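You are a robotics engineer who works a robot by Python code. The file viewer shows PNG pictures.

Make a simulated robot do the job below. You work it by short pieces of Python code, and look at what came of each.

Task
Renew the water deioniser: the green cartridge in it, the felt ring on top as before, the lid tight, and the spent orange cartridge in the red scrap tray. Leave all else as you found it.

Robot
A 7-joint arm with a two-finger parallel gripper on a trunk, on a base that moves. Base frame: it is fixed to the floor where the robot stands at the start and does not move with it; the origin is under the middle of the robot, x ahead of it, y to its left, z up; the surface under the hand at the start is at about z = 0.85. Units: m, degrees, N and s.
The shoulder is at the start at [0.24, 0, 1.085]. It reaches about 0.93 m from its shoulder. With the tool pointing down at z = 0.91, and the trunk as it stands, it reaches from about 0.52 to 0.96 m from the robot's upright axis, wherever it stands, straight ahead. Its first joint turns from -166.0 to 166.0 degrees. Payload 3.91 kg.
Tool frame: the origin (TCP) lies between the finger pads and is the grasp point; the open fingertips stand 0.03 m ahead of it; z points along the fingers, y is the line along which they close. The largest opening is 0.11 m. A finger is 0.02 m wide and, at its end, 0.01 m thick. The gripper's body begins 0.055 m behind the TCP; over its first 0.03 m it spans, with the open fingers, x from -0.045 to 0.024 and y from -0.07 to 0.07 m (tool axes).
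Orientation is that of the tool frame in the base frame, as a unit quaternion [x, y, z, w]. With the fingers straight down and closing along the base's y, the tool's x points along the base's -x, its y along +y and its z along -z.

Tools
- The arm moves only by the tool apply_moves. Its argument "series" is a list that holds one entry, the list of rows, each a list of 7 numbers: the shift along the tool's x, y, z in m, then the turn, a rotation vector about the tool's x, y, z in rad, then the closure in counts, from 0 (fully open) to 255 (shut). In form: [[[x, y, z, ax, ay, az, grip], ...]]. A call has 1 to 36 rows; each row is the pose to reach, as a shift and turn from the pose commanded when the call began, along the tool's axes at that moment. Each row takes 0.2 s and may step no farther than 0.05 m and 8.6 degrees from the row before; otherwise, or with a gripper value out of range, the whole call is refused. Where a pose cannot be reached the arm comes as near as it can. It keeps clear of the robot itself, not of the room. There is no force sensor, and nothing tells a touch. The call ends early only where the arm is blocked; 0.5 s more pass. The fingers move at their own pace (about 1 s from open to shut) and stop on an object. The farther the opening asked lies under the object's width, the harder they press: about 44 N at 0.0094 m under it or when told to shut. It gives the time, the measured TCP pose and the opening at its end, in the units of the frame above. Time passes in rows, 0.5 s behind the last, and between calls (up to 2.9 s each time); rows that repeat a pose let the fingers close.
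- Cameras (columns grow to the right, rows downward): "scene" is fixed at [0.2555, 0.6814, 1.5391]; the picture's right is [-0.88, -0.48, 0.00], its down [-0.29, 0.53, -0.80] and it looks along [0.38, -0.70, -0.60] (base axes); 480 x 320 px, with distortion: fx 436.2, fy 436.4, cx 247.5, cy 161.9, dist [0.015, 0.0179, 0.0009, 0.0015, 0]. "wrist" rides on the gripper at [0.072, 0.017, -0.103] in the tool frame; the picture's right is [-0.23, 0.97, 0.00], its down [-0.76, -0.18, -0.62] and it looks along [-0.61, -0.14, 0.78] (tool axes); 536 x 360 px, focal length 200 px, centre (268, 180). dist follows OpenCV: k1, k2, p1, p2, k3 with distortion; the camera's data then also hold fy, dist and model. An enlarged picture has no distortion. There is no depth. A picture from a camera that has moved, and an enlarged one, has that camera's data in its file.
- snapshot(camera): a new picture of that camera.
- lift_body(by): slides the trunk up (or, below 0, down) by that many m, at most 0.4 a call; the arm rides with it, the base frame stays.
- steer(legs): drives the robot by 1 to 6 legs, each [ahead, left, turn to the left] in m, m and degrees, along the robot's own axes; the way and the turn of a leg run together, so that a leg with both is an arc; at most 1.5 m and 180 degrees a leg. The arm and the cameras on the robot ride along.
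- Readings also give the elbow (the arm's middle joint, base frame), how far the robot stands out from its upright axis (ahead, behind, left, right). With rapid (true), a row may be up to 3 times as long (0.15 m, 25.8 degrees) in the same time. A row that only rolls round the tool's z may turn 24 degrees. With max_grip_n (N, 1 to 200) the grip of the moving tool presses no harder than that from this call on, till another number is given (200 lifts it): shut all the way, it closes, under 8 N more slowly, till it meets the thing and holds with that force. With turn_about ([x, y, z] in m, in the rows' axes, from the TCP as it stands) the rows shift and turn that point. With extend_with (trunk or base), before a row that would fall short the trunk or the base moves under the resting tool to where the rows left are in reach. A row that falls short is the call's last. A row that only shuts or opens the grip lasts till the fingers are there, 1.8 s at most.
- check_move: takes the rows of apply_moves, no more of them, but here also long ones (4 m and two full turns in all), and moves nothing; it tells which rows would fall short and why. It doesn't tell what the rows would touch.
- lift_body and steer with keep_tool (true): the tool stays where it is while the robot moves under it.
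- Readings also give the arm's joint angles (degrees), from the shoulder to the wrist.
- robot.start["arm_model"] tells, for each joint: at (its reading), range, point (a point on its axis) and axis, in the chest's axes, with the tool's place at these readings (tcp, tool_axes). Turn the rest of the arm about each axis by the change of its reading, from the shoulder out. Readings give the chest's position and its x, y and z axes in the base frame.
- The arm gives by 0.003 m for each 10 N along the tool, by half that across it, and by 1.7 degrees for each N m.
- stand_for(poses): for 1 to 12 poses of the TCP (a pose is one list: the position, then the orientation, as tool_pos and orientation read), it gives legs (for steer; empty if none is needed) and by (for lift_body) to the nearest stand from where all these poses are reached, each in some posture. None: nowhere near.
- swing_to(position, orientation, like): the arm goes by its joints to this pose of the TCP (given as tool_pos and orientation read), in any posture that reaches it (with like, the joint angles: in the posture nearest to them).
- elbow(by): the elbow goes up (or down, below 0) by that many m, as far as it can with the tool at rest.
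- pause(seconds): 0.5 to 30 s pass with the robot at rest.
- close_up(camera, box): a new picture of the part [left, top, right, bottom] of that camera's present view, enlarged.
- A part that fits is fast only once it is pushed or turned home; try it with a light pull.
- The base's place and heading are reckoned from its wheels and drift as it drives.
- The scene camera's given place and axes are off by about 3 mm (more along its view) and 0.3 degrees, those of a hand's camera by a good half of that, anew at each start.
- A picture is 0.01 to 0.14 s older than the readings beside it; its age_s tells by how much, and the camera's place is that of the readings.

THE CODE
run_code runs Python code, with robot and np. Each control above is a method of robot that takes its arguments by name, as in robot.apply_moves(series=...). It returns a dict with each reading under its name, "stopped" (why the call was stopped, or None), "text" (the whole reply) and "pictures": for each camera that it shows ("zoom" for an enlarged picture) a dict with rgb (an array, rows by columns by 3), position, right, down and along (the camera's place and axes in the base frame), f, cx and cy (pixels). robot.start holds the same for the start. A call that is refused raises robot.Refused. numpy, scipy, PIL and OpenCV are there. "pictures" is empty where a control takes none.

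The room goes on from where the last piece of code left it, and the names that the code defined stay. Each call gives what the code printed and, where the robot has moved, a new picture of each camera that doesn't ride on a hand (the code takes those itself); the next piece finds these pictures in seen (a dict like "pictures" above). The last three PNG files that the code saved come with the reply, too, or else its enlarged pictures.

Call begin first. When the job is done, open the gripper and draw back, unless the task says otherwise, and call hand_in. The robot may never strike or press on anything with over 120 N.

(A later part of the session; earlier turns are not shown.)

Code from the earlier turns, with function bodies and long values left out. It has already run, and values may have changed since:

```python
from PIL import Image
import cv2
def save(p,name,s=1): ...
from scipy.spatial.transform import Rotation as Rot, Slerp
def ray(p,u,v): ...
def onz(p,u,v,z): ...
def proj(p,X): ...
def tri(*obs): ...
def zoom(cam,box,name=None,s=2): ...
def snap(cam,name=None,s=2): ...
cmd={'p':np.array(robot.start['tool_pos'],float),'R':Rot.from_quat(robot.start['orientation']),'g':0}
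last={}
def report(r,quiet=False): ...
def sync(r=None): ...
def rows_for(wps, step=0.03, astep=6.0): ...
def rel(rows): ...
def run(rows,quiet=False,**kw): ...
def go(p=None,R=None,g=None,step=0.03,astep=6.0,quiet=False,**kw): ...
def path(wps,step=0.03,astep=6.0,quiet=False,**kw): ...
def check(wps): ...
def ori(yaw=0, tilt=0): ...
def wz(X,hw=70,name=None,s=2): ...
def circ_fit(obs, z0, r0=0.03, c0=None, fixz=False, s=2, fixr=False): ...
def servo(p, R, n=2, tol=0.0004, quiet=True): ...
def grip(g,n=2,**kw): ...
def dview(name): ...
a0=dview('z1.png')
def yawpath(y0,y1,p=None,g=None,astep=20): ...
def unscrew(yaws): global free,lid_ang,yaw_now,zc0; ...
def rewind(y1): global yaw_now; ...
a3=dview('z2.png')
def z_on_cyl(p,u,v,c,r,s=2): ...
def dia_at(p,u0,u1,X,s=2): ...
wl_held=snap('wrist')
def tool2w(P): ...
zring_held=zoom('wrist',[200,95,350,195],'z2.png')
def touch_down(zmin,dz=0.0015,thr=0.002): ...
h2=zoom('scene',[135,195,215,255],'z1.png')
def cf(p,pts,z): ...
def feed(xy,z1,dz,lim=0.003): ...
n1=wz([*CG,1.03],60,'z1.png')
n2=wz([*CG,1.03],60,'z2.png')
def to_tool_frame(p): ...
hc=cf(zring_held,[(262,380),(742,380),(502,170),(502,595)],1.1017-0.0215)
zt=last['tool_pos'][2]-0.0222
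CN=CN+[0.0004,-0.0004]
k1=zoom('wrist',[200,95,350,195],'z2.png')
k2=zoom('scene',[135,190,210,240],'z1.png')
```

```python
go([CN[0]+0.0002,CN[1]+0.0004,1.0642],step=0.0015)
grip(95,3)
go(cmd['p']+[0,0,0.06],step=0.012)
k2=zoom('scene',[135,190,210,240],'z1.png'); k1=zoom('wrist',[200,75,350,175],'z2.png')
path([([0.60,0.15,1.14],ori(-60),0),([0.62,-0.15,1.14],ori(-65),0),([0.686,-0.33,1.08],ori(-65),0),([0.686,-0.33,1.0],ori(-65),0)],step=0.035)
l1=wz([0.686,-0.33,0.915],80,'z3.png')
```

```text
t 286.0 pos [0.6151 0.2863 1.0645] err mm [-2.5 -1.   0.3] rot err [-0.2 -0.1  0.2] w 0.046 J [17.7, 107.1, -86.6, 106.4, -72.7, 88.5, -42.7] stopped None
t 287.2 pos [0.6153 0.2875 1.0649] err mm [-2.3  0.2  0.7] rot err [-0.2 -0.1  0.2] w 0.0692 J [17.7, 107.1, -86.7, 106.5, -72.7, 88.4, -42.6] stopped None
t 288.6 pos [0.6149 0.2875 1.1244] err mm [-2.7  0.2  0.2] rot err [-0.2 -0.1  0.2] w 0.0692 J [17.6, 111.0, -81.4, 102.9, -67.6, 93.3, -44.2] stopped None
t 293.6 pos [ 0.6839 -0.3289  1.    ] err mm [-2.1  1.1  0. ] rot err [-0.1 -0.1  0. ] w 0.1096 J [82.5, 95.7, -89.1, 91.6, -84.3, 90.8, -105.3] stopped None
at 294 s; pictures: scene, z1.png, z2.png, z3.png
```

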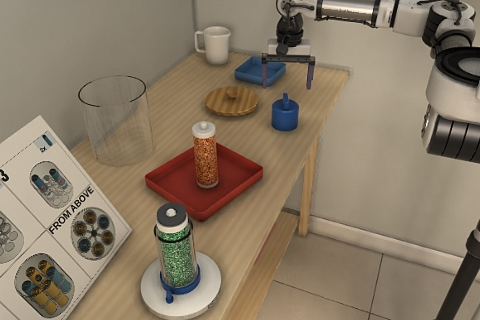

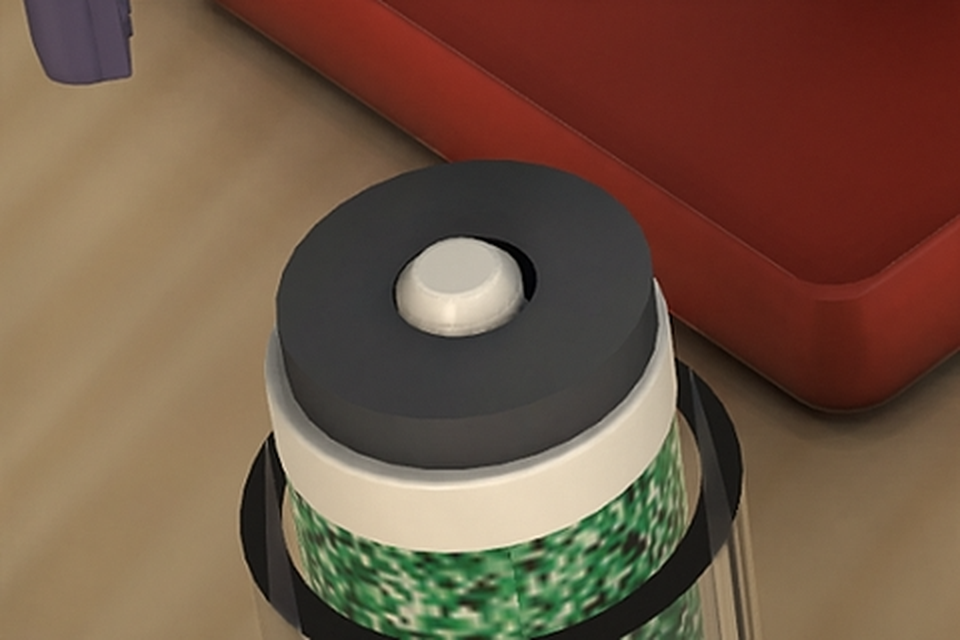

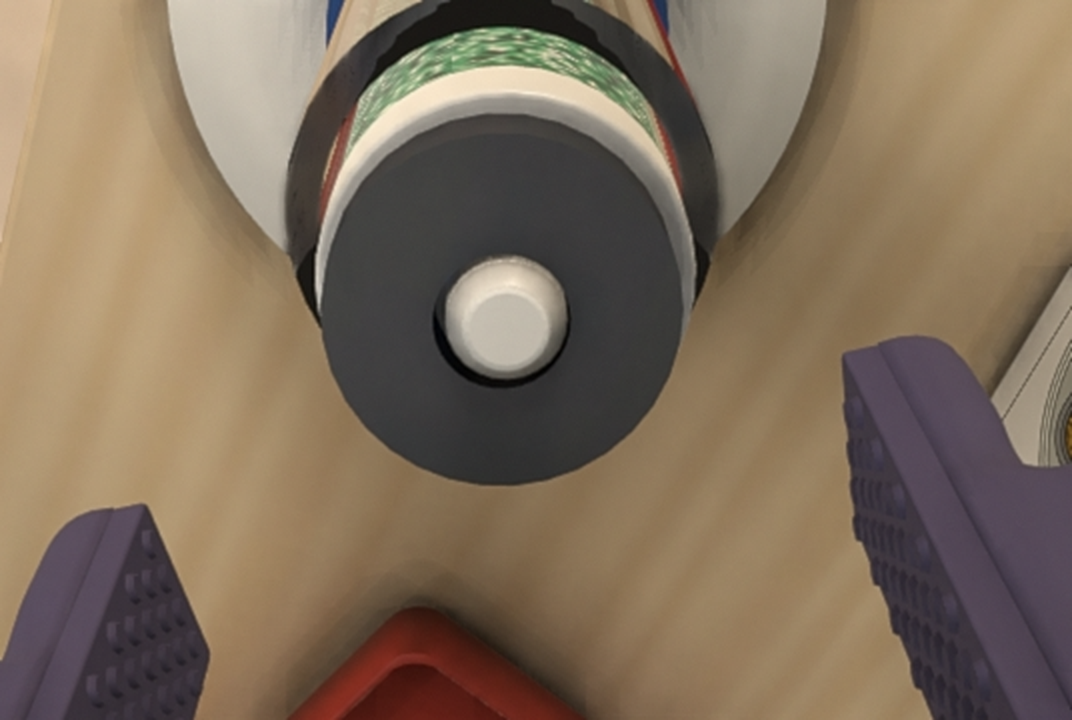

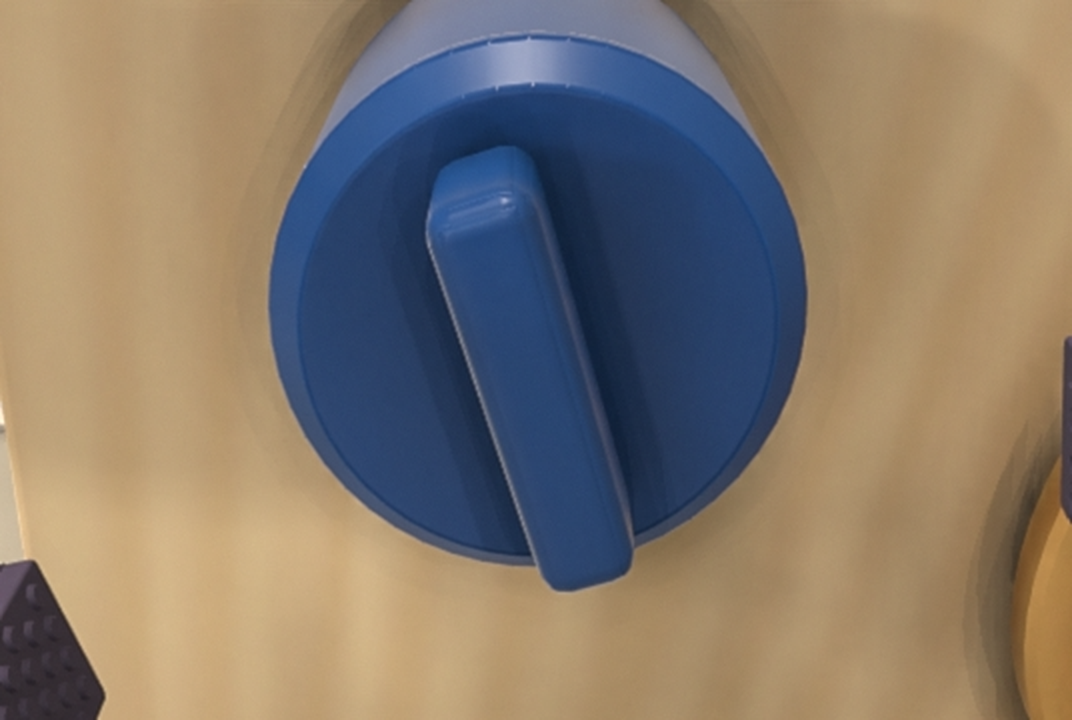

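```python
lp=cf(l1,[(299,315),(777,315),(535,84),(400,514),(690,502)],0.9145); print(lp)
LP=lp[0][:2]-Rot.from_euler('z',-65+48,degrees=True).apply([0.0012,0.0005,0])[:2]; print(LP)
go([*(LP+[0.0015,-0.0007]),0.96],step=0.015)
go([*(LP+[0.0015,-0.0007]),0.9015],step=0.012)
lw=snap('wrist'); a=np.concatenate([lw['rgb'][60:240,170:370],wl_held['rgb'][60:240,170:370]],1); Image.fromarray(a.astype(np.uint8)).resize((1200,540),Image.LANCZOS).save('z1.png')
```

```text
(array([ 0.6859, -0.3281,  0.035 ]), 0.12)
[ 0.6846 -0.3282]
t 294.8 pos [ 0.6853 -0.3272  0.9606] err mm [-0.8  1.7  0.6] rot err [-0.1 -0.1  0. ] w 0.1096 J [82.4, 92.8, -92.2, 92.1, -87.2, 87.7, -105.0] stopped None
t 296.1 pos [ 0.6858 -0.3276  0.9011] err mm [-0.3  1.3 -0.4] rot err [-0.1  0.1  0. ] w 0.1096 J [82.0, 88.7, -96.7, 91.4, -91.5, 83.4, -105.0] stopped None
at 296 s; pictures: scene, z1.png
```

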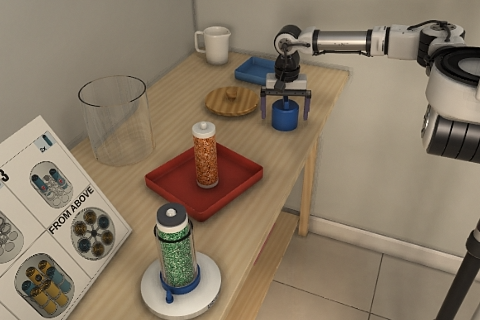

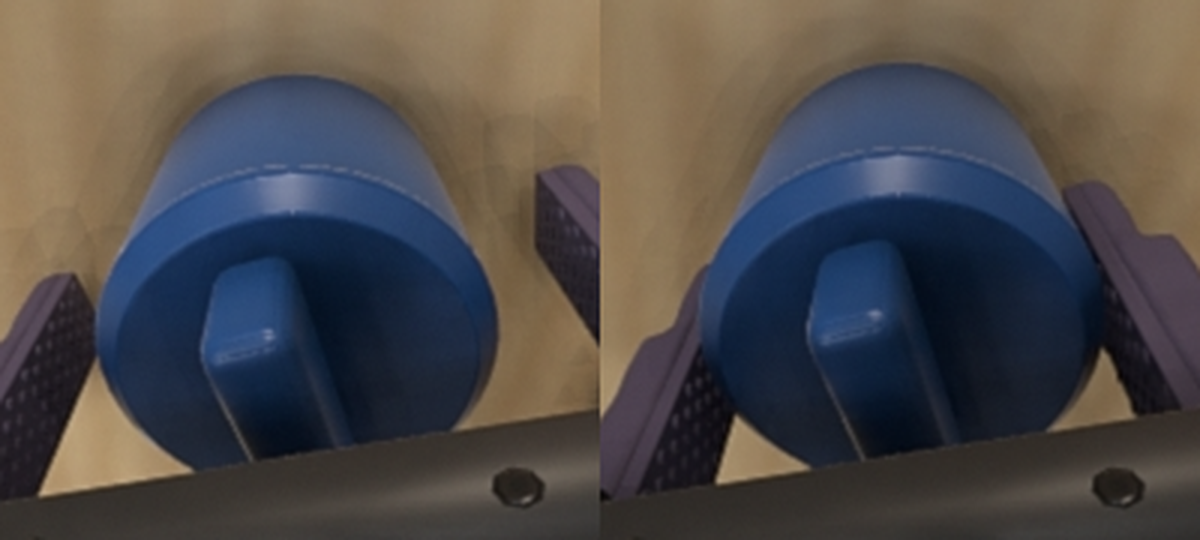

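```python
def in_tool(p,X):
    # camera-reported pose -> tool frame, using the nominal mount
    Rc=np.stack([p['right'],p['down'],p['along']],1)
    al=np.array([-0.6063,-0.1409,0.7826]); ri=np.array([-0.2272,0.9738,0.0]); ri-=al*(ri@al); ri/=np.linalg.norm(ri); dn=np.cross(al,ri)
    Rt=np.stack([ri,dn,al],1)
    return np.array([0.072,0.017,-0.103])+Rt@(Rc.T@(np.array(X)-p['position']))
def fit3(p,pts,r,z0):
    x,e=circ_fit([(p,pts)],z0,r0=r,fixr=True,s=1); return x[:3],e
now=[(170+u/3,60+v/3) for u,v in [(96,325),(297,167),(498,318),(170,205),(430,207),(140,425),(470,412)]]
old=[(170+(u-600)/3,60+v/3) for u,v in [(700,312),(897,149),(1103,305),(770,192),(1030,190),(740,412),(1075,400)]]
for p,pts in ((lw,now),(wl_held,old)):
    X,e=fit3(p,pts,0.0398,0.91); print(X,e,in_tool(p,X), in_tool(p,[*circ_fit([(p,pts)],0.9085,fixz=True,s=1)[0][:2],0.9085]))
X=[*hc[0][:2],1.1017-0.0215]; print('ring',in_tool(zring_held,X))
print('nipple seen from opposite sides',in_tool(n1,onz(n1,542/2,396/2,1.0455)),in_tool(n2,onz(n2,561/2,444/2,1.0455)))
```

```text
[ 0.6869 -0.3277  0.9104] 0.22 [-0.0017  0.0007 -0.0082] [-0.0032  0.0004 -0.0063]
[ 0.6855 -0.3271  0.9105] 0.25 [ 0.0002  0.002  -0.0071] [-0.0013  0.0017 -0.0051]
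ring [0.0005 0.002  0.022 ]
nipple seen from opposite sides [0.0007 0.0028 0.077 ] [-0.0012  0.0017  0.0754]
at 296 s; pictures: none, as the robot has not moved
```

```python
go(cmd['p']+cmd['R'].apply([-0.0021,-0.0013,0]))
grip(255,3,max_grip_n=200)
go(cmd['p']+[0,0,0.03],step=0.008)
lw=snap('wrist'); a=np.concatenate([lw['rgb'][60:240,170:370],wl_held['rgb'][60:240,170:370]],1); Image.fromarray(a.astype(np.uint8)).resize((1200,540),Image.LANCZOS).save('z1.png')
```

```text
t 296.6 pos [ 0.6853 -0.3312  0.9018] err mm [-0.5  0.2  0.3] rot err [-0.1 -0.1 -0.1] w 0.1096 J [81.9, 88.7, -96.7, 90.8, -91.4, 83.3, -105.5] stopped None
t 298.0 pos [ 0.6852 -0.3312  0.9018] err mm [-0.6  0.2  0.3] rot err [-0.1 -0.1 -0.1] w 0.0771 J [81.9, 88.7, -96.7, 90.8, -91.4, 83.3, -105.5] stopped None
t 299.2 pos [ 0.684  -0.3327  0.9326] err mm [-1.8 -1.3  1.1] rot err [ 0.1 -0.1 -0.1] w 0.0771 J [82.4, 91.1, -94.5, 91.8, -89.0, 85.5, -105.3] stopped None
at 299 s; pictures: scene, z1.png
```

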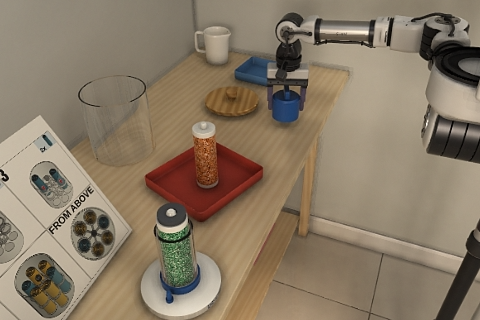

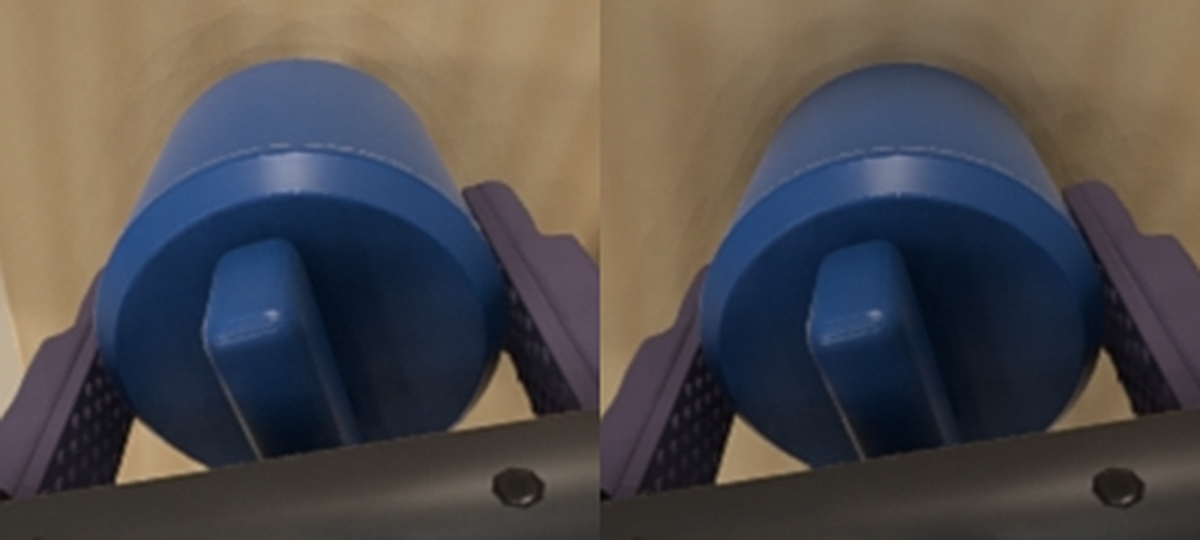

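```python
CH=np.array([0.6157,0.2877])
path([([0.68,-0.33,1.10],None,255),([0.61,-0.12,1.17],None,255),([0.60,0.15,1.17],None,255),([*(CH+[0.0015,0]),1.16],None,255)],step=0.03)
run(yawpath(-65,55,astep=15))
go([*(CH+[0.0015,0]),1.11],step=0.012)
es=[]
for dz in (0.003,0.003,0.003):
    go(cmd['p']-[0,0,dz],quiet=True); es.append(np.array(last['tool_pos'])-cmd['p'])
print(np.array(es)*1000)
m1=zoom('scene',[120,160,230,270],'z1.png'); m2=zoom('wrist',[190,30,350,150],'z2.png')
```

```text
t 305.5 pos [0.6135 0.289  1.161 ] err mm [-3.7  1.3  1. ] rot err [-0.1 -0.1 -0.1] w 0.0771 J [17.0, 113.1, -78.2, 99.8, -65.1, 96.9, -27.8] stopped None
t 307.5 pos [0.6157 0.2882 1.1605] err mm [-1.5  0.5  0.5] rot err [ 0.1  0.1 -0.1] w 0.0771 J [14.9, 105.1, -72.3, 99.7, -71.5, 104.1, -144.9] stopped None
t 308.9 pos [0.6159 0.2881 1.1112] err mm [-1.3  0.4  1.2] rot err [ 0.1  0.1 -0.1] w 0.0771 J [15.9, 101.4, -76.0, 103.7, -75.3, 100.4, -143.9] stopped None
[[-1.3  0.5 -0.8]
 [-1.6 -0.3  0.9]
 [-1.   0.1 -0.2]]
at 311 s; pictures: scene, z1.png, z2.png
```

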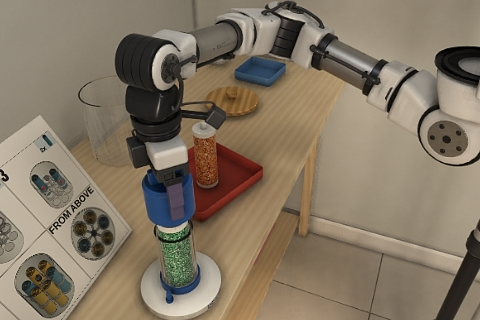

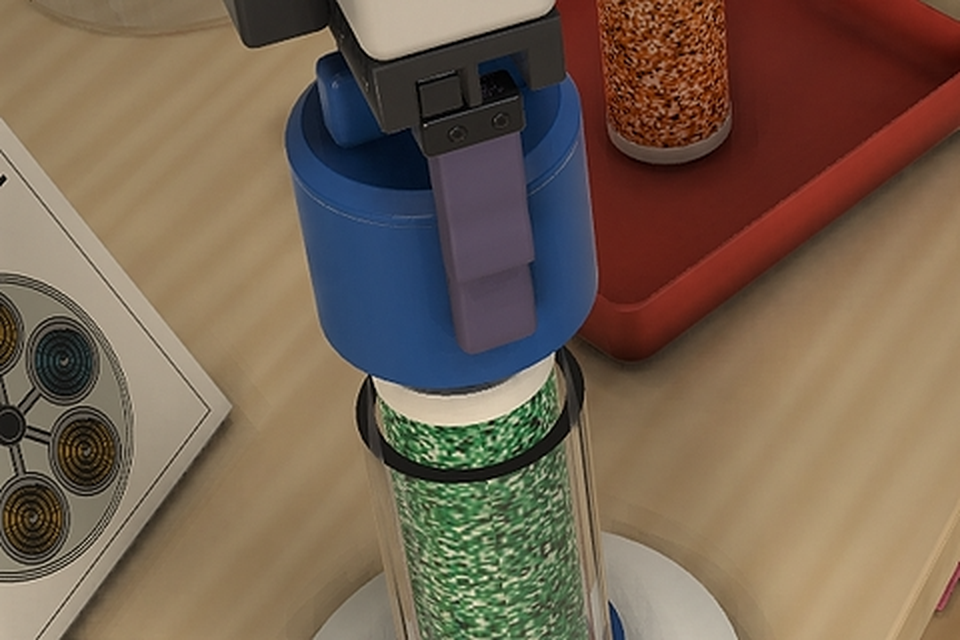

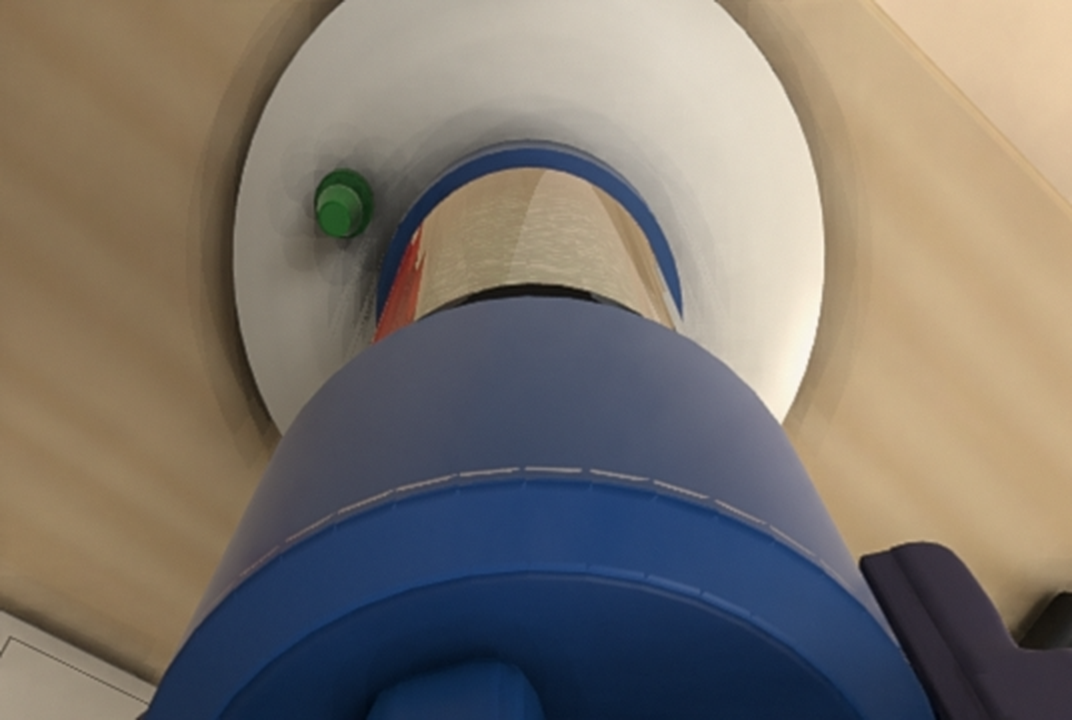

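```python
zb=cmd['p'][2]-0.0515
def cfr(p,pts,z,r):
    x,e=circ_fit([(p,pts)],z,r0=r,fixz=True,fixr=True,c0=CH); return np.round(x[:2],4),e
print('scene lid bottom',cf(m1,[(318,325),(597,285),(440,390),(370,374),(555,350)],zb),'rim',cf(m1,[(356,415),(585,390),(460,482),(385,462),(560,445)],1.0065))
print('wrist lid bottom',cfr(m2,[(533,296),(375,343),(683,332),(295,412),(765,400)],zb,0.0398),'collar',cf(m2,[(376,310),(683,300),(530,146),(410,212),(645,205)],0.878),'disc',cf(m2,[(233,265),(825,260),(340,3),(720,3),(275,425),(790,410)],0.865))
ok=feed(cmd['p'][:2].copy(),1.064,0.0075)
m1=zoom('scene',[120,170,230,280],'z1.png'); m2=zoom('wrist',[190,30,350,150],'z2.png')
```

```text
scene lid bottom (array([0.6126, 0.2853, 0.0388]), 0.36) rim (array([0.6128, 0.2856, 0.0328]), 0.25)
wrist lid bottom (array([0.6132, 0.2865]), 0.17) collar (array([0.6158, 0.289 , 0.0387]), 0.2) disc (array([0.6142, 0.2874, 0.0763]), 0.09)
z 1.0935 err [-0.6  0.3  0.2] w 0.0771
z 1.0860 err [-0.4  0.1 -0.9] w 0.0771
z 1.0785 err [-0.9 -0.5  0.4] w 0.0771
z 1.0710 err [-1.5  0.8 -0.6] w 0.0771
z 1.0640 err [-1.1  0.9 -0.5] w 0.0771
at 315 s; pictures: scene, z1.png, z2.png
```

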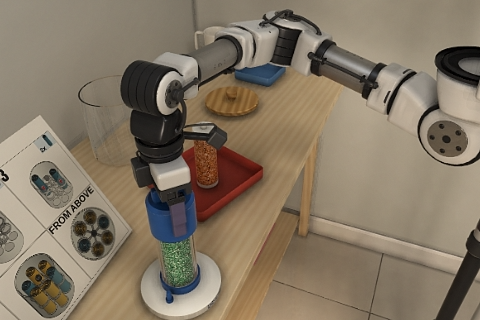

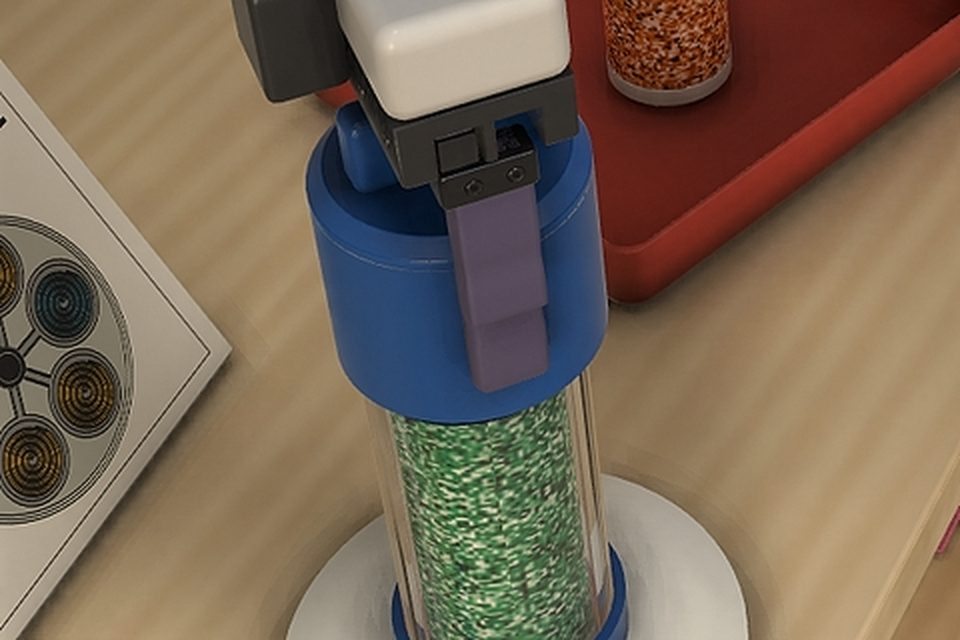

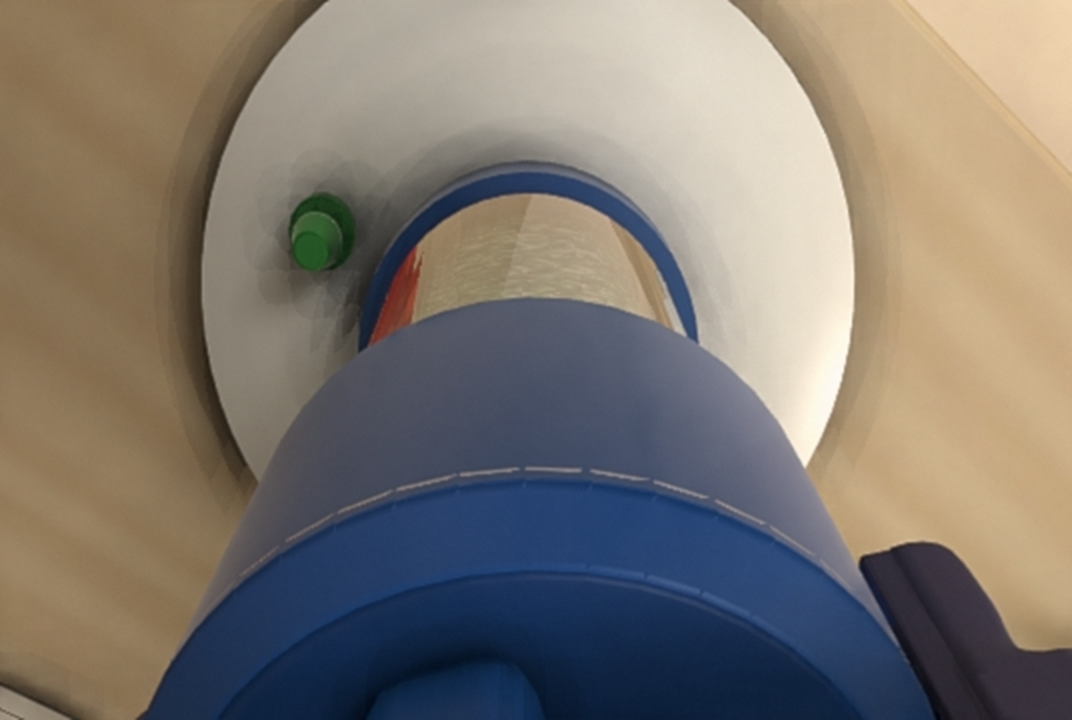

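```python
go([cmd['p'][0]-0.0003,cmd['p'][1],1.061],quiet=True)
print(touch_down(1.042,dz=0.0015))
dview('z1.png');
```

```text
cmd z 1.0595 meas [0.616, 0.2864, 1.0603] e 0.8 [16.6, 97.7, -80.5, 106.6, -79.7, 96.7, -143.2]
cmd z 1.0580 meas [0.6158, 0.2871, 1.058] e 0.0 [16.6, 97.6, -80.7, 106.7, -79.9, 96.6, -143.2]
cmd z 1.0565 meas [0.6163, 0.2876, 1.0571] e 0.6 [16.6, 97.5, -80.8, 106.7, -80.0, 96.5, -143.2]
cmd z 1.0550 meas [0.6162, 0.2876, 1.057] e 2.0 [16.6, 97.5, -80.8, 106.8, -80.1, 96.4, -143.1]
cmd z 1.0535 meas [0.616, 0.2875, 1.0569] e 3.4 [16.7, 97.5, -80.8, 107.0, -80.3, 96.3, -143.0]
True
at 317 s; pictures: scene, z1.png
```

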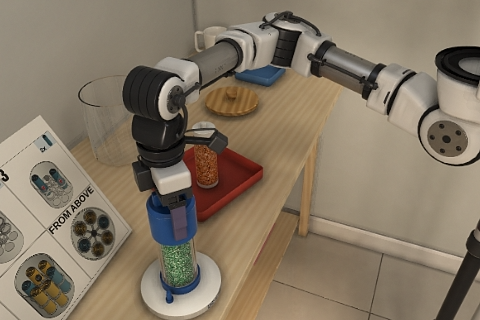

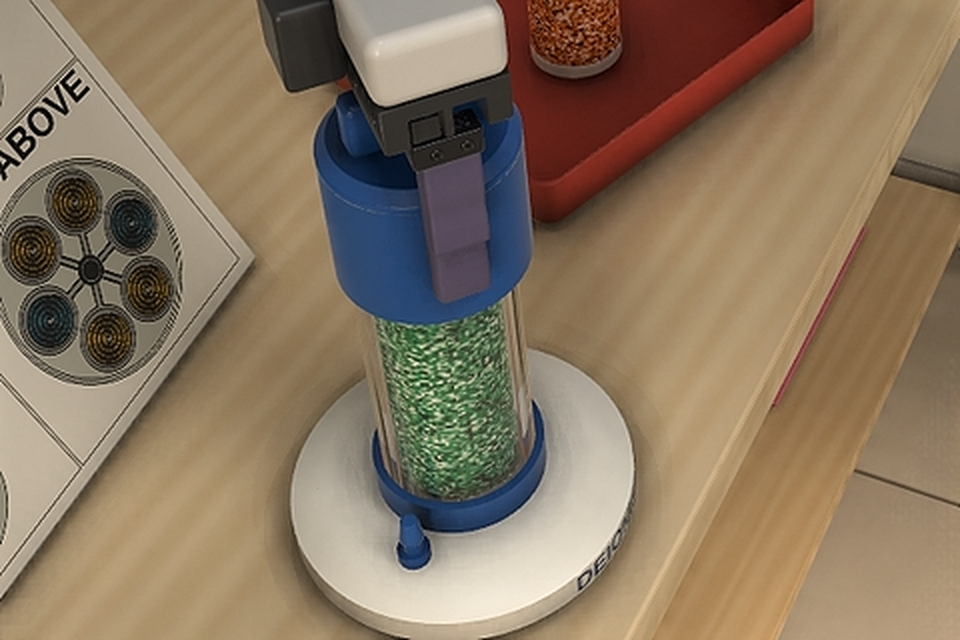

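```python
go([*cmd['p'][:2],1.056])
m3=zoom('scene',[135,195,215,265],'z1.png'); m4=zoom('wrist',[190,30,350,150],'z2.png')
save(a3,'z3.png',2)
```

```text
t 317.9 pos [0.6162 0.2876 1.057 ] err mm [-0.7 -0.1  1. ] rot err [ 0.2 -0.  -0.1] w 0.0771 J [16.7, 97.6, -80.8, 106.9, -80.1, 96.4, -143.1] stopped None
at 318 s; pictures: scene, z1.png, z2.png, z3.png
```

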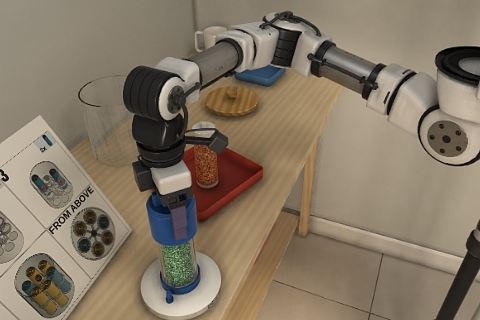

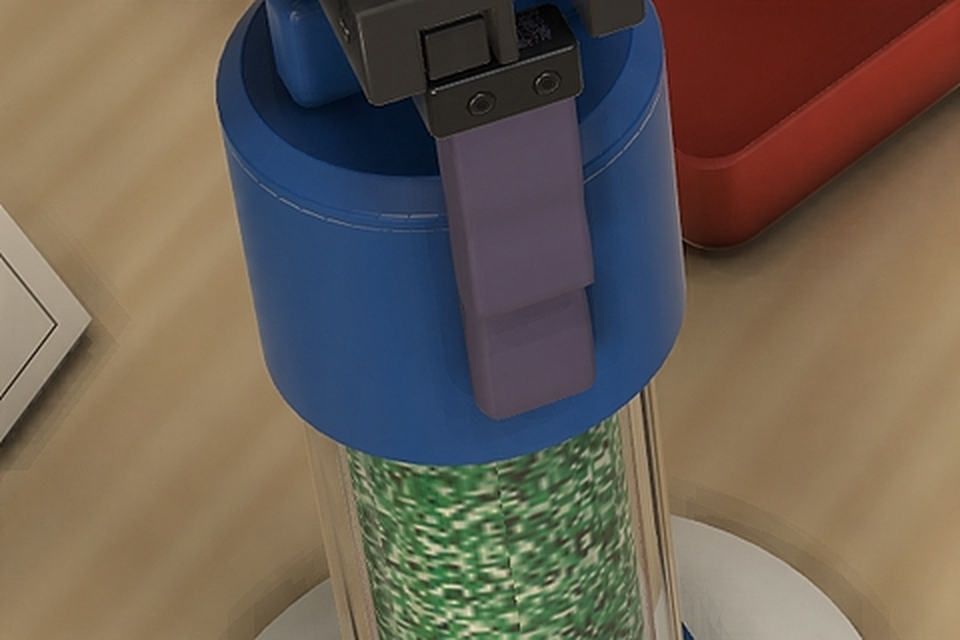

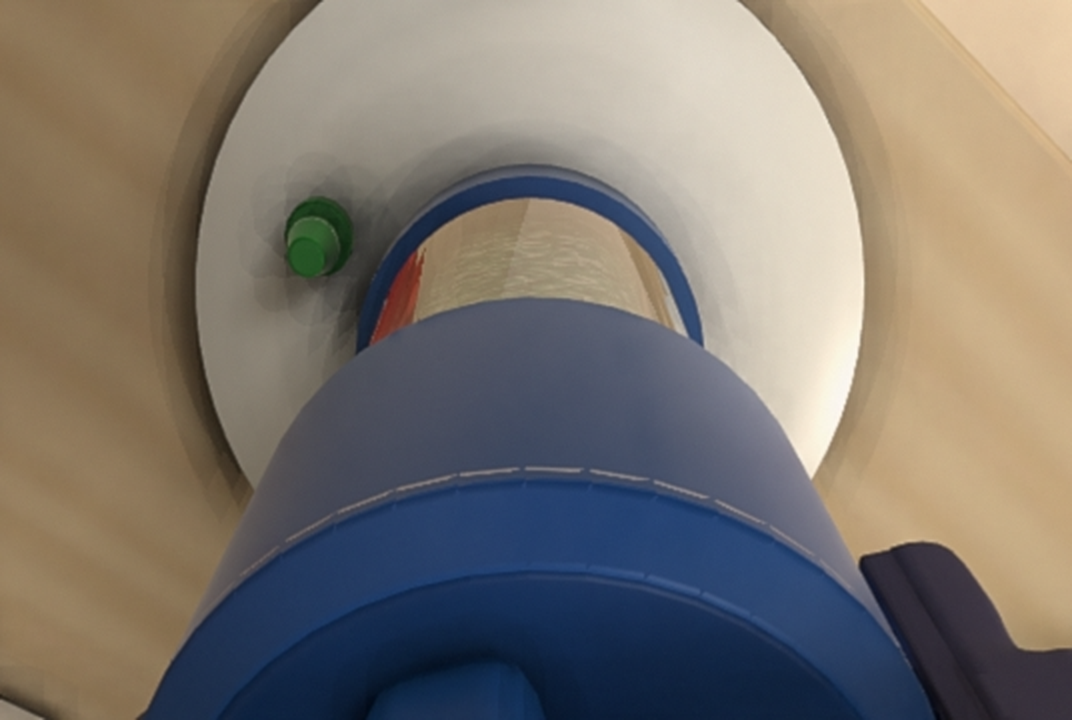

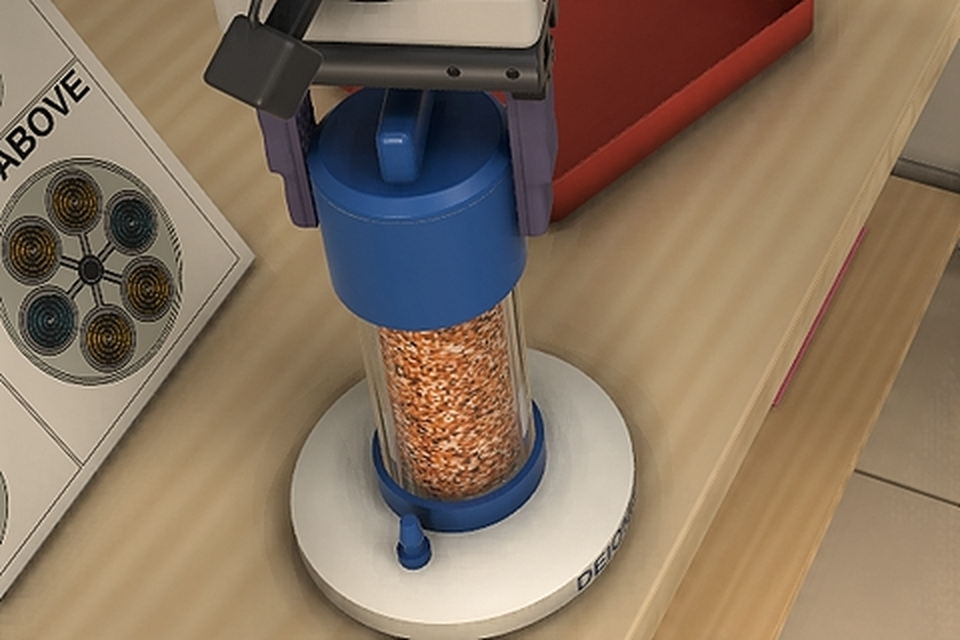

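```python
def az(p,u,v,s=2):
    o,d=ray(p,u/s,v/s); return np.arctan2(d[1],d[0])
dist=np.hypot(0.6126-0.2555,0.2861-0.6814)
def bluemask(p):
    a=np.asarray(p['rgb']).astype(float); return (a[...,2]-a[...,0])
def lid_edges(p,rows):
    m=bluemask(p); out=[]
    for v in rows:
        row=m[v]; idx=np.where(row>5)[0]
        l,r=idx[0],idx[-1]
        ul=l-(row[l]-5)/(row[l]-row[l-1]); ur=r+(row[r]-5)/(row[r]-row[r+1])
        out.append((az(p,ul,v,1),az(p,ur,v,1)))
    return np.array(out)
ah=np.mean([az(h2,253,375),az(h2,673,335)]); 
print('housing rim centre az*dist',ah*dist*1000, np.mean([az(m3,304,425),az(m3,657,400)])*dist*1000,np.mean([az(m3,336,600),az(m3,680,600)])*dist*1000)
for n,p,rows in (('now',m3,range(100,150,10)),('free',a3,range(119,128,2)),('m1',m1,range(130,160,6))):
    e=lid_edges(p,rows)*dist*1000; print(n,np.round(e.mean(1),1),np.round(e[:,0]-e[:,1],1))
```

```text
housing rim centre az*dist -445.6466425202946 -445.5567018136017 -445.6923255140322
now [-446.7 -446.6 -446.6 -446.7 -446.6] [76.6 76.5 76.6 76.7 76.6]
free [-443.8 -443.9 -443.9 -443.9 -443.9] [75.8 76.1 76.  76.  76. ]
m1 [-446.2 -446.2 -410.7 -409.6 -409.2] [ 76.5  76.6 147.9 150.2 151.1]
at 318 s; pictures: none, as the robot has not moved
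```

```python
m=bluemask(m4)
L=[];Rr=[]
for v in range(250,320,10):
    row=m[v]; l=np.where(row>-5)[0][0]; L.append(az(m4,l-0.5,v,1))
for v in range(240,272,6):
    row=m[v]; r_=np.where(row>-5)[0][-1]; Rr.append(az(m4,r_+0.5,v,1))
print(np.degrees(L),np.degrees(Rr))
al=(np.mean(L)+np.mean(Rr))/2; print('lid az',np.degrees(al),'dist',0.0395/np.sin(abs(np.mean(L)-np.mean(Rr))/2))
x,e=circ_fit([(m4,[(195,290),(864,285),(318,3),(745,3),(240,495),(825,460)])],0.865,fixz=True); print(x,e)
dd=x[:2]-m4['position'][:2]; print('disc az',np.degrees(np.arctan2(dd[1],dd[0])),np.linalg.norm(dd))
Ch=np.array([0.6126,0.2861])
print('z bottom now',z_on_cyl(m3,470,465,Ch,0.0385),'free',z_on_cyl(a3,425,330,Ch,0.0385),'tight',z_on_cyl(a0,440,347,Ch-[0.0022,0.0026],0.0385))
print('chamfer now',z_on_cyl(m3,420,231,Ch,0.0385),'free',z_on_cyl(a3,405,223,Ch,0.0385),'tight',z_on_cyl(a0,420,241,Ch-[0.0022,0.0026],0.0385))
```

```text
[10.8153 11.1267 11.2372 10.9897 11.438  10.8696 10.3406] [75.9061 75.8733 75.8419 75.8117 75.7828 75.7549]
lid az 43.401162304248714 dist 0.07366256652834045
[0.6146 0.2893 0.8629 0.0774] 0.9
disc az 42.47734019643098 0.07518372830326546
z bottom now 1.0059959812122874 free 1.003315848137258 tight 0.9922626805183707
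chamfer now 1.063887607820299 free 1.0600178682289396 tight 1.0495780617150348
at 318 s; pictures: none, as the robot has not moved
```

```python
go(cmd['p']+[0,0,0.004],quiet=True)
go(cmd['p']+[0.0014,0.0,0],quiet=True)
m5=zoom('scene',[135,195,215,265]); print('lateral',lid_edges(m5,range(100,150,10)).mean()*dist*1000,'target',ah*dist*1000)
print(touch_down(1.044,dz=0.0015))
m3=zoom('scene',[135,195,215,265],'z1.png'); print('lateral',lid_edges(m3,range(100,150,10)).mean()*dist*1000)
```

```text
lateral -446.0243902401475 target -445.6466425202946
cmd z 1.0585 meas [0.6172, 0.2869, 1.0591] e 0.6 [16.7, 97.7, -80.6, 106.4, -79.8, 96.6, -143.4]
cmd z 1.0570 meas [0.6174, 0.2877, 1.0575] e 0.5 [16.7, 97.5, -80.8, 106.5, -80.0, 96.5, -143.4]
cmd z 1.0555 meas [0.6173, 0.2876, 1.055] e -0.5 [16.6, 97.5, -81.0, 106.5, -80.1, 96.4, -143.3]
cmd z 1.0540 meas [0.6164, 0.2882, 1.0553] e 1.3 [16.6, 97.4, -81.1, 106.6, -80.3, 96.3, -143.3]
cmd z 1.0525 meas [0.6168, 0.2874, 1.0521] e -0.4 [16.7, 97.2, -81.2, 106.9, -80.5, 96.0, -143.2]
cmd z 1.0510 meas [0.6184, 0.2883, 1.0518] e 0.8 [16.4, 97.2, -81.4, 106.5, -80.4, 96.3, -143.3]
cmd z 1.0495 meas [0.6184, 0.2882, 1.0518] e 2.3 [16.4, 97.2, -81.5, 106.5, -80.4, 96.2, -143.4]
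cmd z 1.0480 meas [0.6184, 0.2882, 1.0518] e 3.8 [16.4, 97.2, -81.5, 106.5, -80.5, 96.2, -143.3]
True
lateral -445.0437450343519
at 323 s; pictures: scene, z1.png
```

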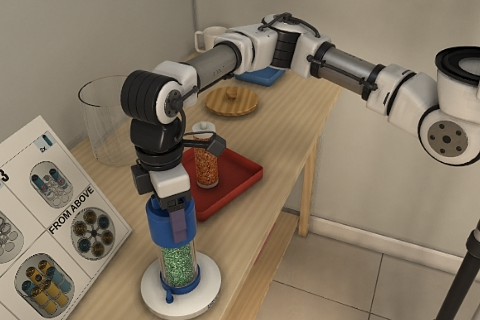

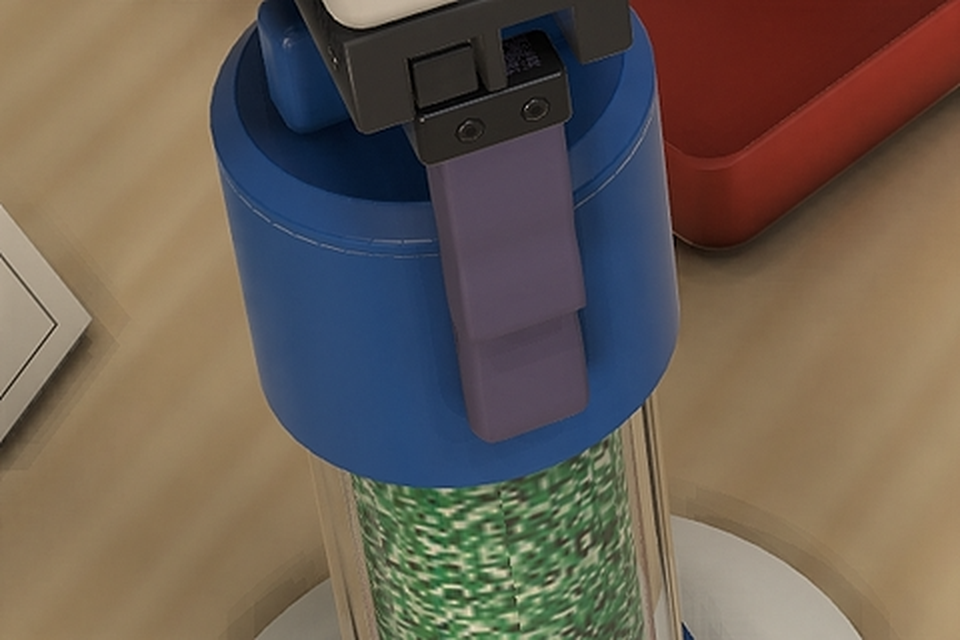

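```python
def base_view(name=None): return zoom('scene',[138,250,228,320],name)
bv0=base_view()
def base_shift(p):
    a=cv2.cvtColor(np.asarray(bv0['rgb']).astype(np.uint8),cv2.COLOR_RGB2GRAY).astype(np.float32); b=cv2.cvtColor(np.asarray(p['rgb']).astype(np.uint8),cv2.COLOR_RGB2GRAY).astype(np.float32)
    u,v=proj(bv0,onz(a3,414/2,548/2,0.87))[0].astype(int)
    t=a[v-22:v+22,u-18:u+18]; r=cv2.matchTemplate(b,t,cv2.TM_CCOEFF_NORMED); _,mx,_,loc=cv2.minMaxLoc(r)
    return (loc[0]-(u-18),loc[1]-(v-22)),round(mx,2)
XY=cmd['p'][:2].copy()+[-0.0004,0]
yaw_now=55; turned=0; zs_=1.0518; push=0.004
def screw(yaws,astep=6):
    global yaw_now,turned,zs_
    for yaw in yaws:
        d=yaw_now-yaw; turned+=d; yaw_now=yaw; zs_-=0.003*d/360
        r=go([*XY,zs_-push],ori(yaw),astep=astep,quiet=True)
        re=np.degrees((Rot.from_quat(last['orientation'])*cmd['R'].inv()).as_rotvec())
        bs=base_shift(base_view())
        print('turned',turned,'pos',last['tool_pos'],'exp z %.4f'%zs_,'rot',np.round(re,1),'w',last['width'],'J7',last['joint angles'][6],'base',bs)
        if r['stopped'] or re[2]>1.0 or max(abs(bs[0][0]),abs(bs[0][1]))>4: return False
    return True
screw([25,-5,-35,-65,-95,-125,-155,-185,-215,-245])
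dview('z1.png');
```

```text
turned 30 pos [0.6177, 0.2861, 1.0515] exp z 1.0515 rot [-0.   0.2  0.4] w 0.0771 J7 -114.3 base ((np.int64(0), np.int64(0)), 1.0)
turned 60 pos [0.6183, 0.2867, 1.0509] exp z 1.0513 rot [0.1 0.2 0.4] w 0.0771 J7 -84.7 base ((np.int64(0), np.int64(0)), 1.0)
turned 90 pos [0.6173, 0.2841, 1.0496] exp z 1.0510 rot [0.3 0.  0.2] w 0.0771 J7 -55.0 base ((np.int64(0), np.int64(0)), 1.0)
turned 120 pos [0.6163, 0.2859, 1.0495] exp z 1.0508 rot [0.2 0.  0.2] w 0.0771 J7 -25.4 base ((np.int64(0), np.int64(0)), 1.0)
turned 150 pos [0.6156, 0.2861, 1.0515] exp z 1.0505 rot [ 0.2 -0.1  0.2] w 0.0771 J7 3.9 base ((np.int64(0), np.int64(0)), 1.0)
turned 180 pos [0.6146, 0.2853, 1.0483] exp z 1.0503 rot [ 0.  -0.3  0.2] w 0.0771 J7 34.1 base ((np.int64(0), np.int64(0)), 0.99)
turned 210 pos [0.6137, 0.2863, 1.0498] exp z 1.0500 rot [ 0.1 -0.3  0.3] w 0.0771 J7 64.1 base ((np.int64(0), np.int64(0)), 0.99)
turned 240 pos [0.6134, 0.2875, 1.0496] exp z 1.0498 rot [-0.1 -0.2  0.2] w 0.0771 J7 94.1 base ((np.int64(0), np.int64(0)), 0.99)
turned 270 pos [0.6159, 0.2878, 1.0493] exp z 1.0495 rot [-0.1 -0.1  0.6] w 0.0771 J7 123.6 base ((np.int64(0), np.int64(0)), 0.99)
turned 300 pos [0.6149, 0.2879, 1.049] exp z 1.0493 rot [-0.2 -0.   0.6] w 0.0771 J7 152.6 base ((np.int64(0), np.int64(0)), 0.99)
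at 336 s; pictures: scene, z1.png
```

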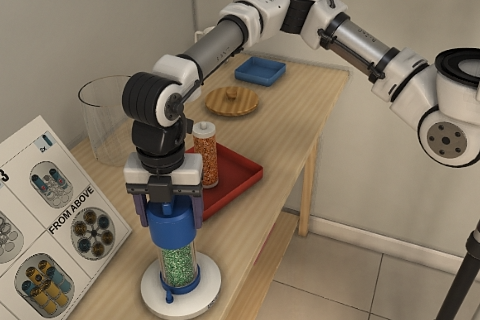

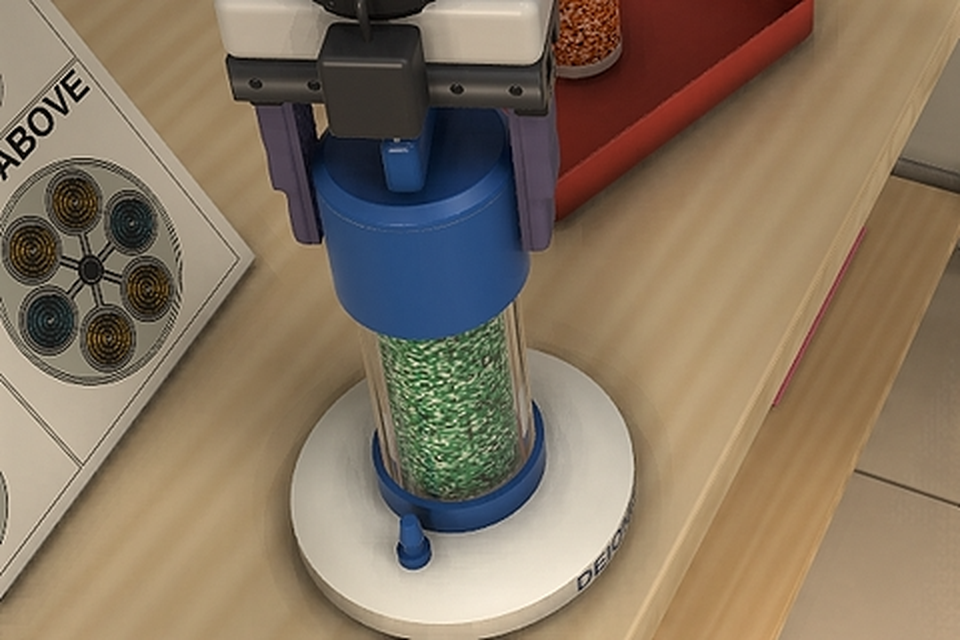

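```python
print(XY); XY=XY+[-0.0009,-0.0010]
def regrip(y1):
    global yaw_now
    go([*XY,zs_],quiet=True); grip(20,4,quiet=True); run(yawpath(yaw_now,y1,astep=18),quiet=True); yaw_now=y1
    grip(255)
regrip(55)
ok=screw([25,-5,-35,-65,-95,-125,-155,-185,-215,-245])
if ok:
    regrip(55); ok=screw([25,-5,-35,-65,-95,-125,-155,-185,-215,-245])
dview('z1.png');
```

```text
[0.6179 0.2877]
t 343.1 pos [0.6157 0.2877 1.0485] err mm [-1.3  1.  -0.8] rot err [ 0.2 -0.   0.2] w 0.077 J [16.4, 94.6, -79.5, 107.1, -82.5, 98.5, -143.0] stopped None
turned 330 pos [0.6156, 0.2877, 1.0482] exp z 1.0490 rot [ 0.  -0.2  0.1] w 0.077 J7 -113.1 base ((np.int64(0), np.int64(0)), 0.99)
turned 360 pos [0.6156, 0.2877, 1.048] exp z 1.0488 rot [-0.1 -0.1 -0.2] w 0.077 J7 -83.3 base ((np.int64(0), np.int64(0)), 0.99)
turned 390 pos [0.6152, 0.2865, 1.0483] exp z 1.0485 rot [-0.2 -0.2  0.1] w 0.077 J7 -53.7 base ((np.int64(0), np.int64(0)), 0.99)
turned 420 pos [0.6152, 0.2865, 1.0481] exp z 1.0483 rot [-0.1 -0.1  0.2] w 0.077 J7 -24.2 base ((np.int64(0), np.int64(0)), 0.99)
turned 450 pos [0.6152, 0.2865, 1.0478] exp z 1.0480 rot [-0.2 -0.1  0.1] w 0.077 J7 5.3 base ((np.int64(0), np.int64(0)), 0.99)
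turned 480 pos [0.6163, 0.2868, 1.0474] exp z 1.0478 rot [-0.2  0.   0. ] w 0.077 J7 34.6 base ((np.int64(0), np.int64(0)), 0.99)
turned 510 pos [0.6163, 0.2868, 1.0471] exp z 1.0475 rot [-0.   0.1 -0. ] w 0.077 J7 63.8 base ((np.int64(0), np.int64(0)), 0.99)
turned 540 pos [0.6163, 0.2868, 1.0469] exp z 1.0473 rot [-0.1  0.1  0.1] w 0.077 J7 93.8 base ((np.int64(0), np.int64(0)), 0.99)
turned 570 pos [0.6147, 0.2871, 1.0473] exp z 1.0470 rot [0.1 0.1 0.1] w 0.077 J7 124.0 base ((np.int64(0), np.int64(0)), 0.99)
turned 600 pos [0.6147, 0.2871, 1.0471] exp z 1.0468 rot [ 0.1  0.1 -0.1] w 0.077 J7 153.3 base ((np.int64(0), np.int64(0)), 0.99)
t 363.7 pos [0.6163 0.2867 1.0458] err mm [-0.7  0.  -1. ] rot err [0.1 0.1 0.2] w 0.0765 J [16.5, 94.5, -80.0, 107.3, -82.6, 98.0, -143.1] stopped None
turned 630 pos [0.6163, 0.2866, 1.0455] exp z 1.0465 rot [ 0.1 -0.1  0.4] w 0.0765 J7 -113.5 base ((np.int64(0), np.int64(0)), 1.0)
turned 660 pos [0.6156, 0.2872, 1.0453] exp z 1.0463 rot [ 0.1 -0.1  0.1] w 0.0765 J7 -83.5 base ((np.int64(0), np.int64(0)), 1.0)
turned 690 pos [0.6156, 0.2871, 1.045] exp z 1.0460 rot [ 0.1 -0.1  0.3] w 0.0765 J7 -54.0 base ((np.int64(0), np.int64(0)), 0.99)
turned 720 pos [0.6155, 0.2871, 1.0448] exp z 1.0458 rot [-0.1 -0.1  0.3] w 0.0765 J7 -24.3 base ((np.int64(0), np.int64(0)), 0.99)
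turned 750 pos [0.6159, 0.2865, 1.0436] exp z 1.0455 rot [-0.1 -0.1  0.1] w 0.0765 J7 5.3 base ((np.int64(0), np.int64(0)), 0.99)
turned 780 pos [0.6158, 0.2865, 1.0434] exp z 1.0453 rot [0.  0.  0.5] w 0.0765 J7 34.4 base ((np.int64(0), np.int64(0)), 0.99)
turned 810 pos [0.6157, 0.2866, 1.0431] exp z 1.0450 rot [-0.1 -0.   0.4] w 0.0765 J7 63.6 base ((np.int64(0), np.int64(0)), 0.99)
turned 840 pos [0.6147, 0.2871, 1.0438] exp z 1.0448 rot [-0.1  0.1  0.4] w 0.0765 J7 93.9 base ((np.int64(0), np.int64(0)), 0.99)
turned 870 pos [0.6147, 0.2872, 1.0435] exp z 1.0445 rot [-0.1  0.   0.2] w 0.0765 J7 123.6 base ((np.int64(0), np.int64(0)), 0.99)
turned 900 pos [0.6148, 0.2872, 1.0433] exp z 1.0443 rot [0.1 0.2 0.4] w 0.0765 J7 152.5 base ((np.int64(0), np.int64(0)), 0.99)
at 377 s; pictures: scene, z1.png
```

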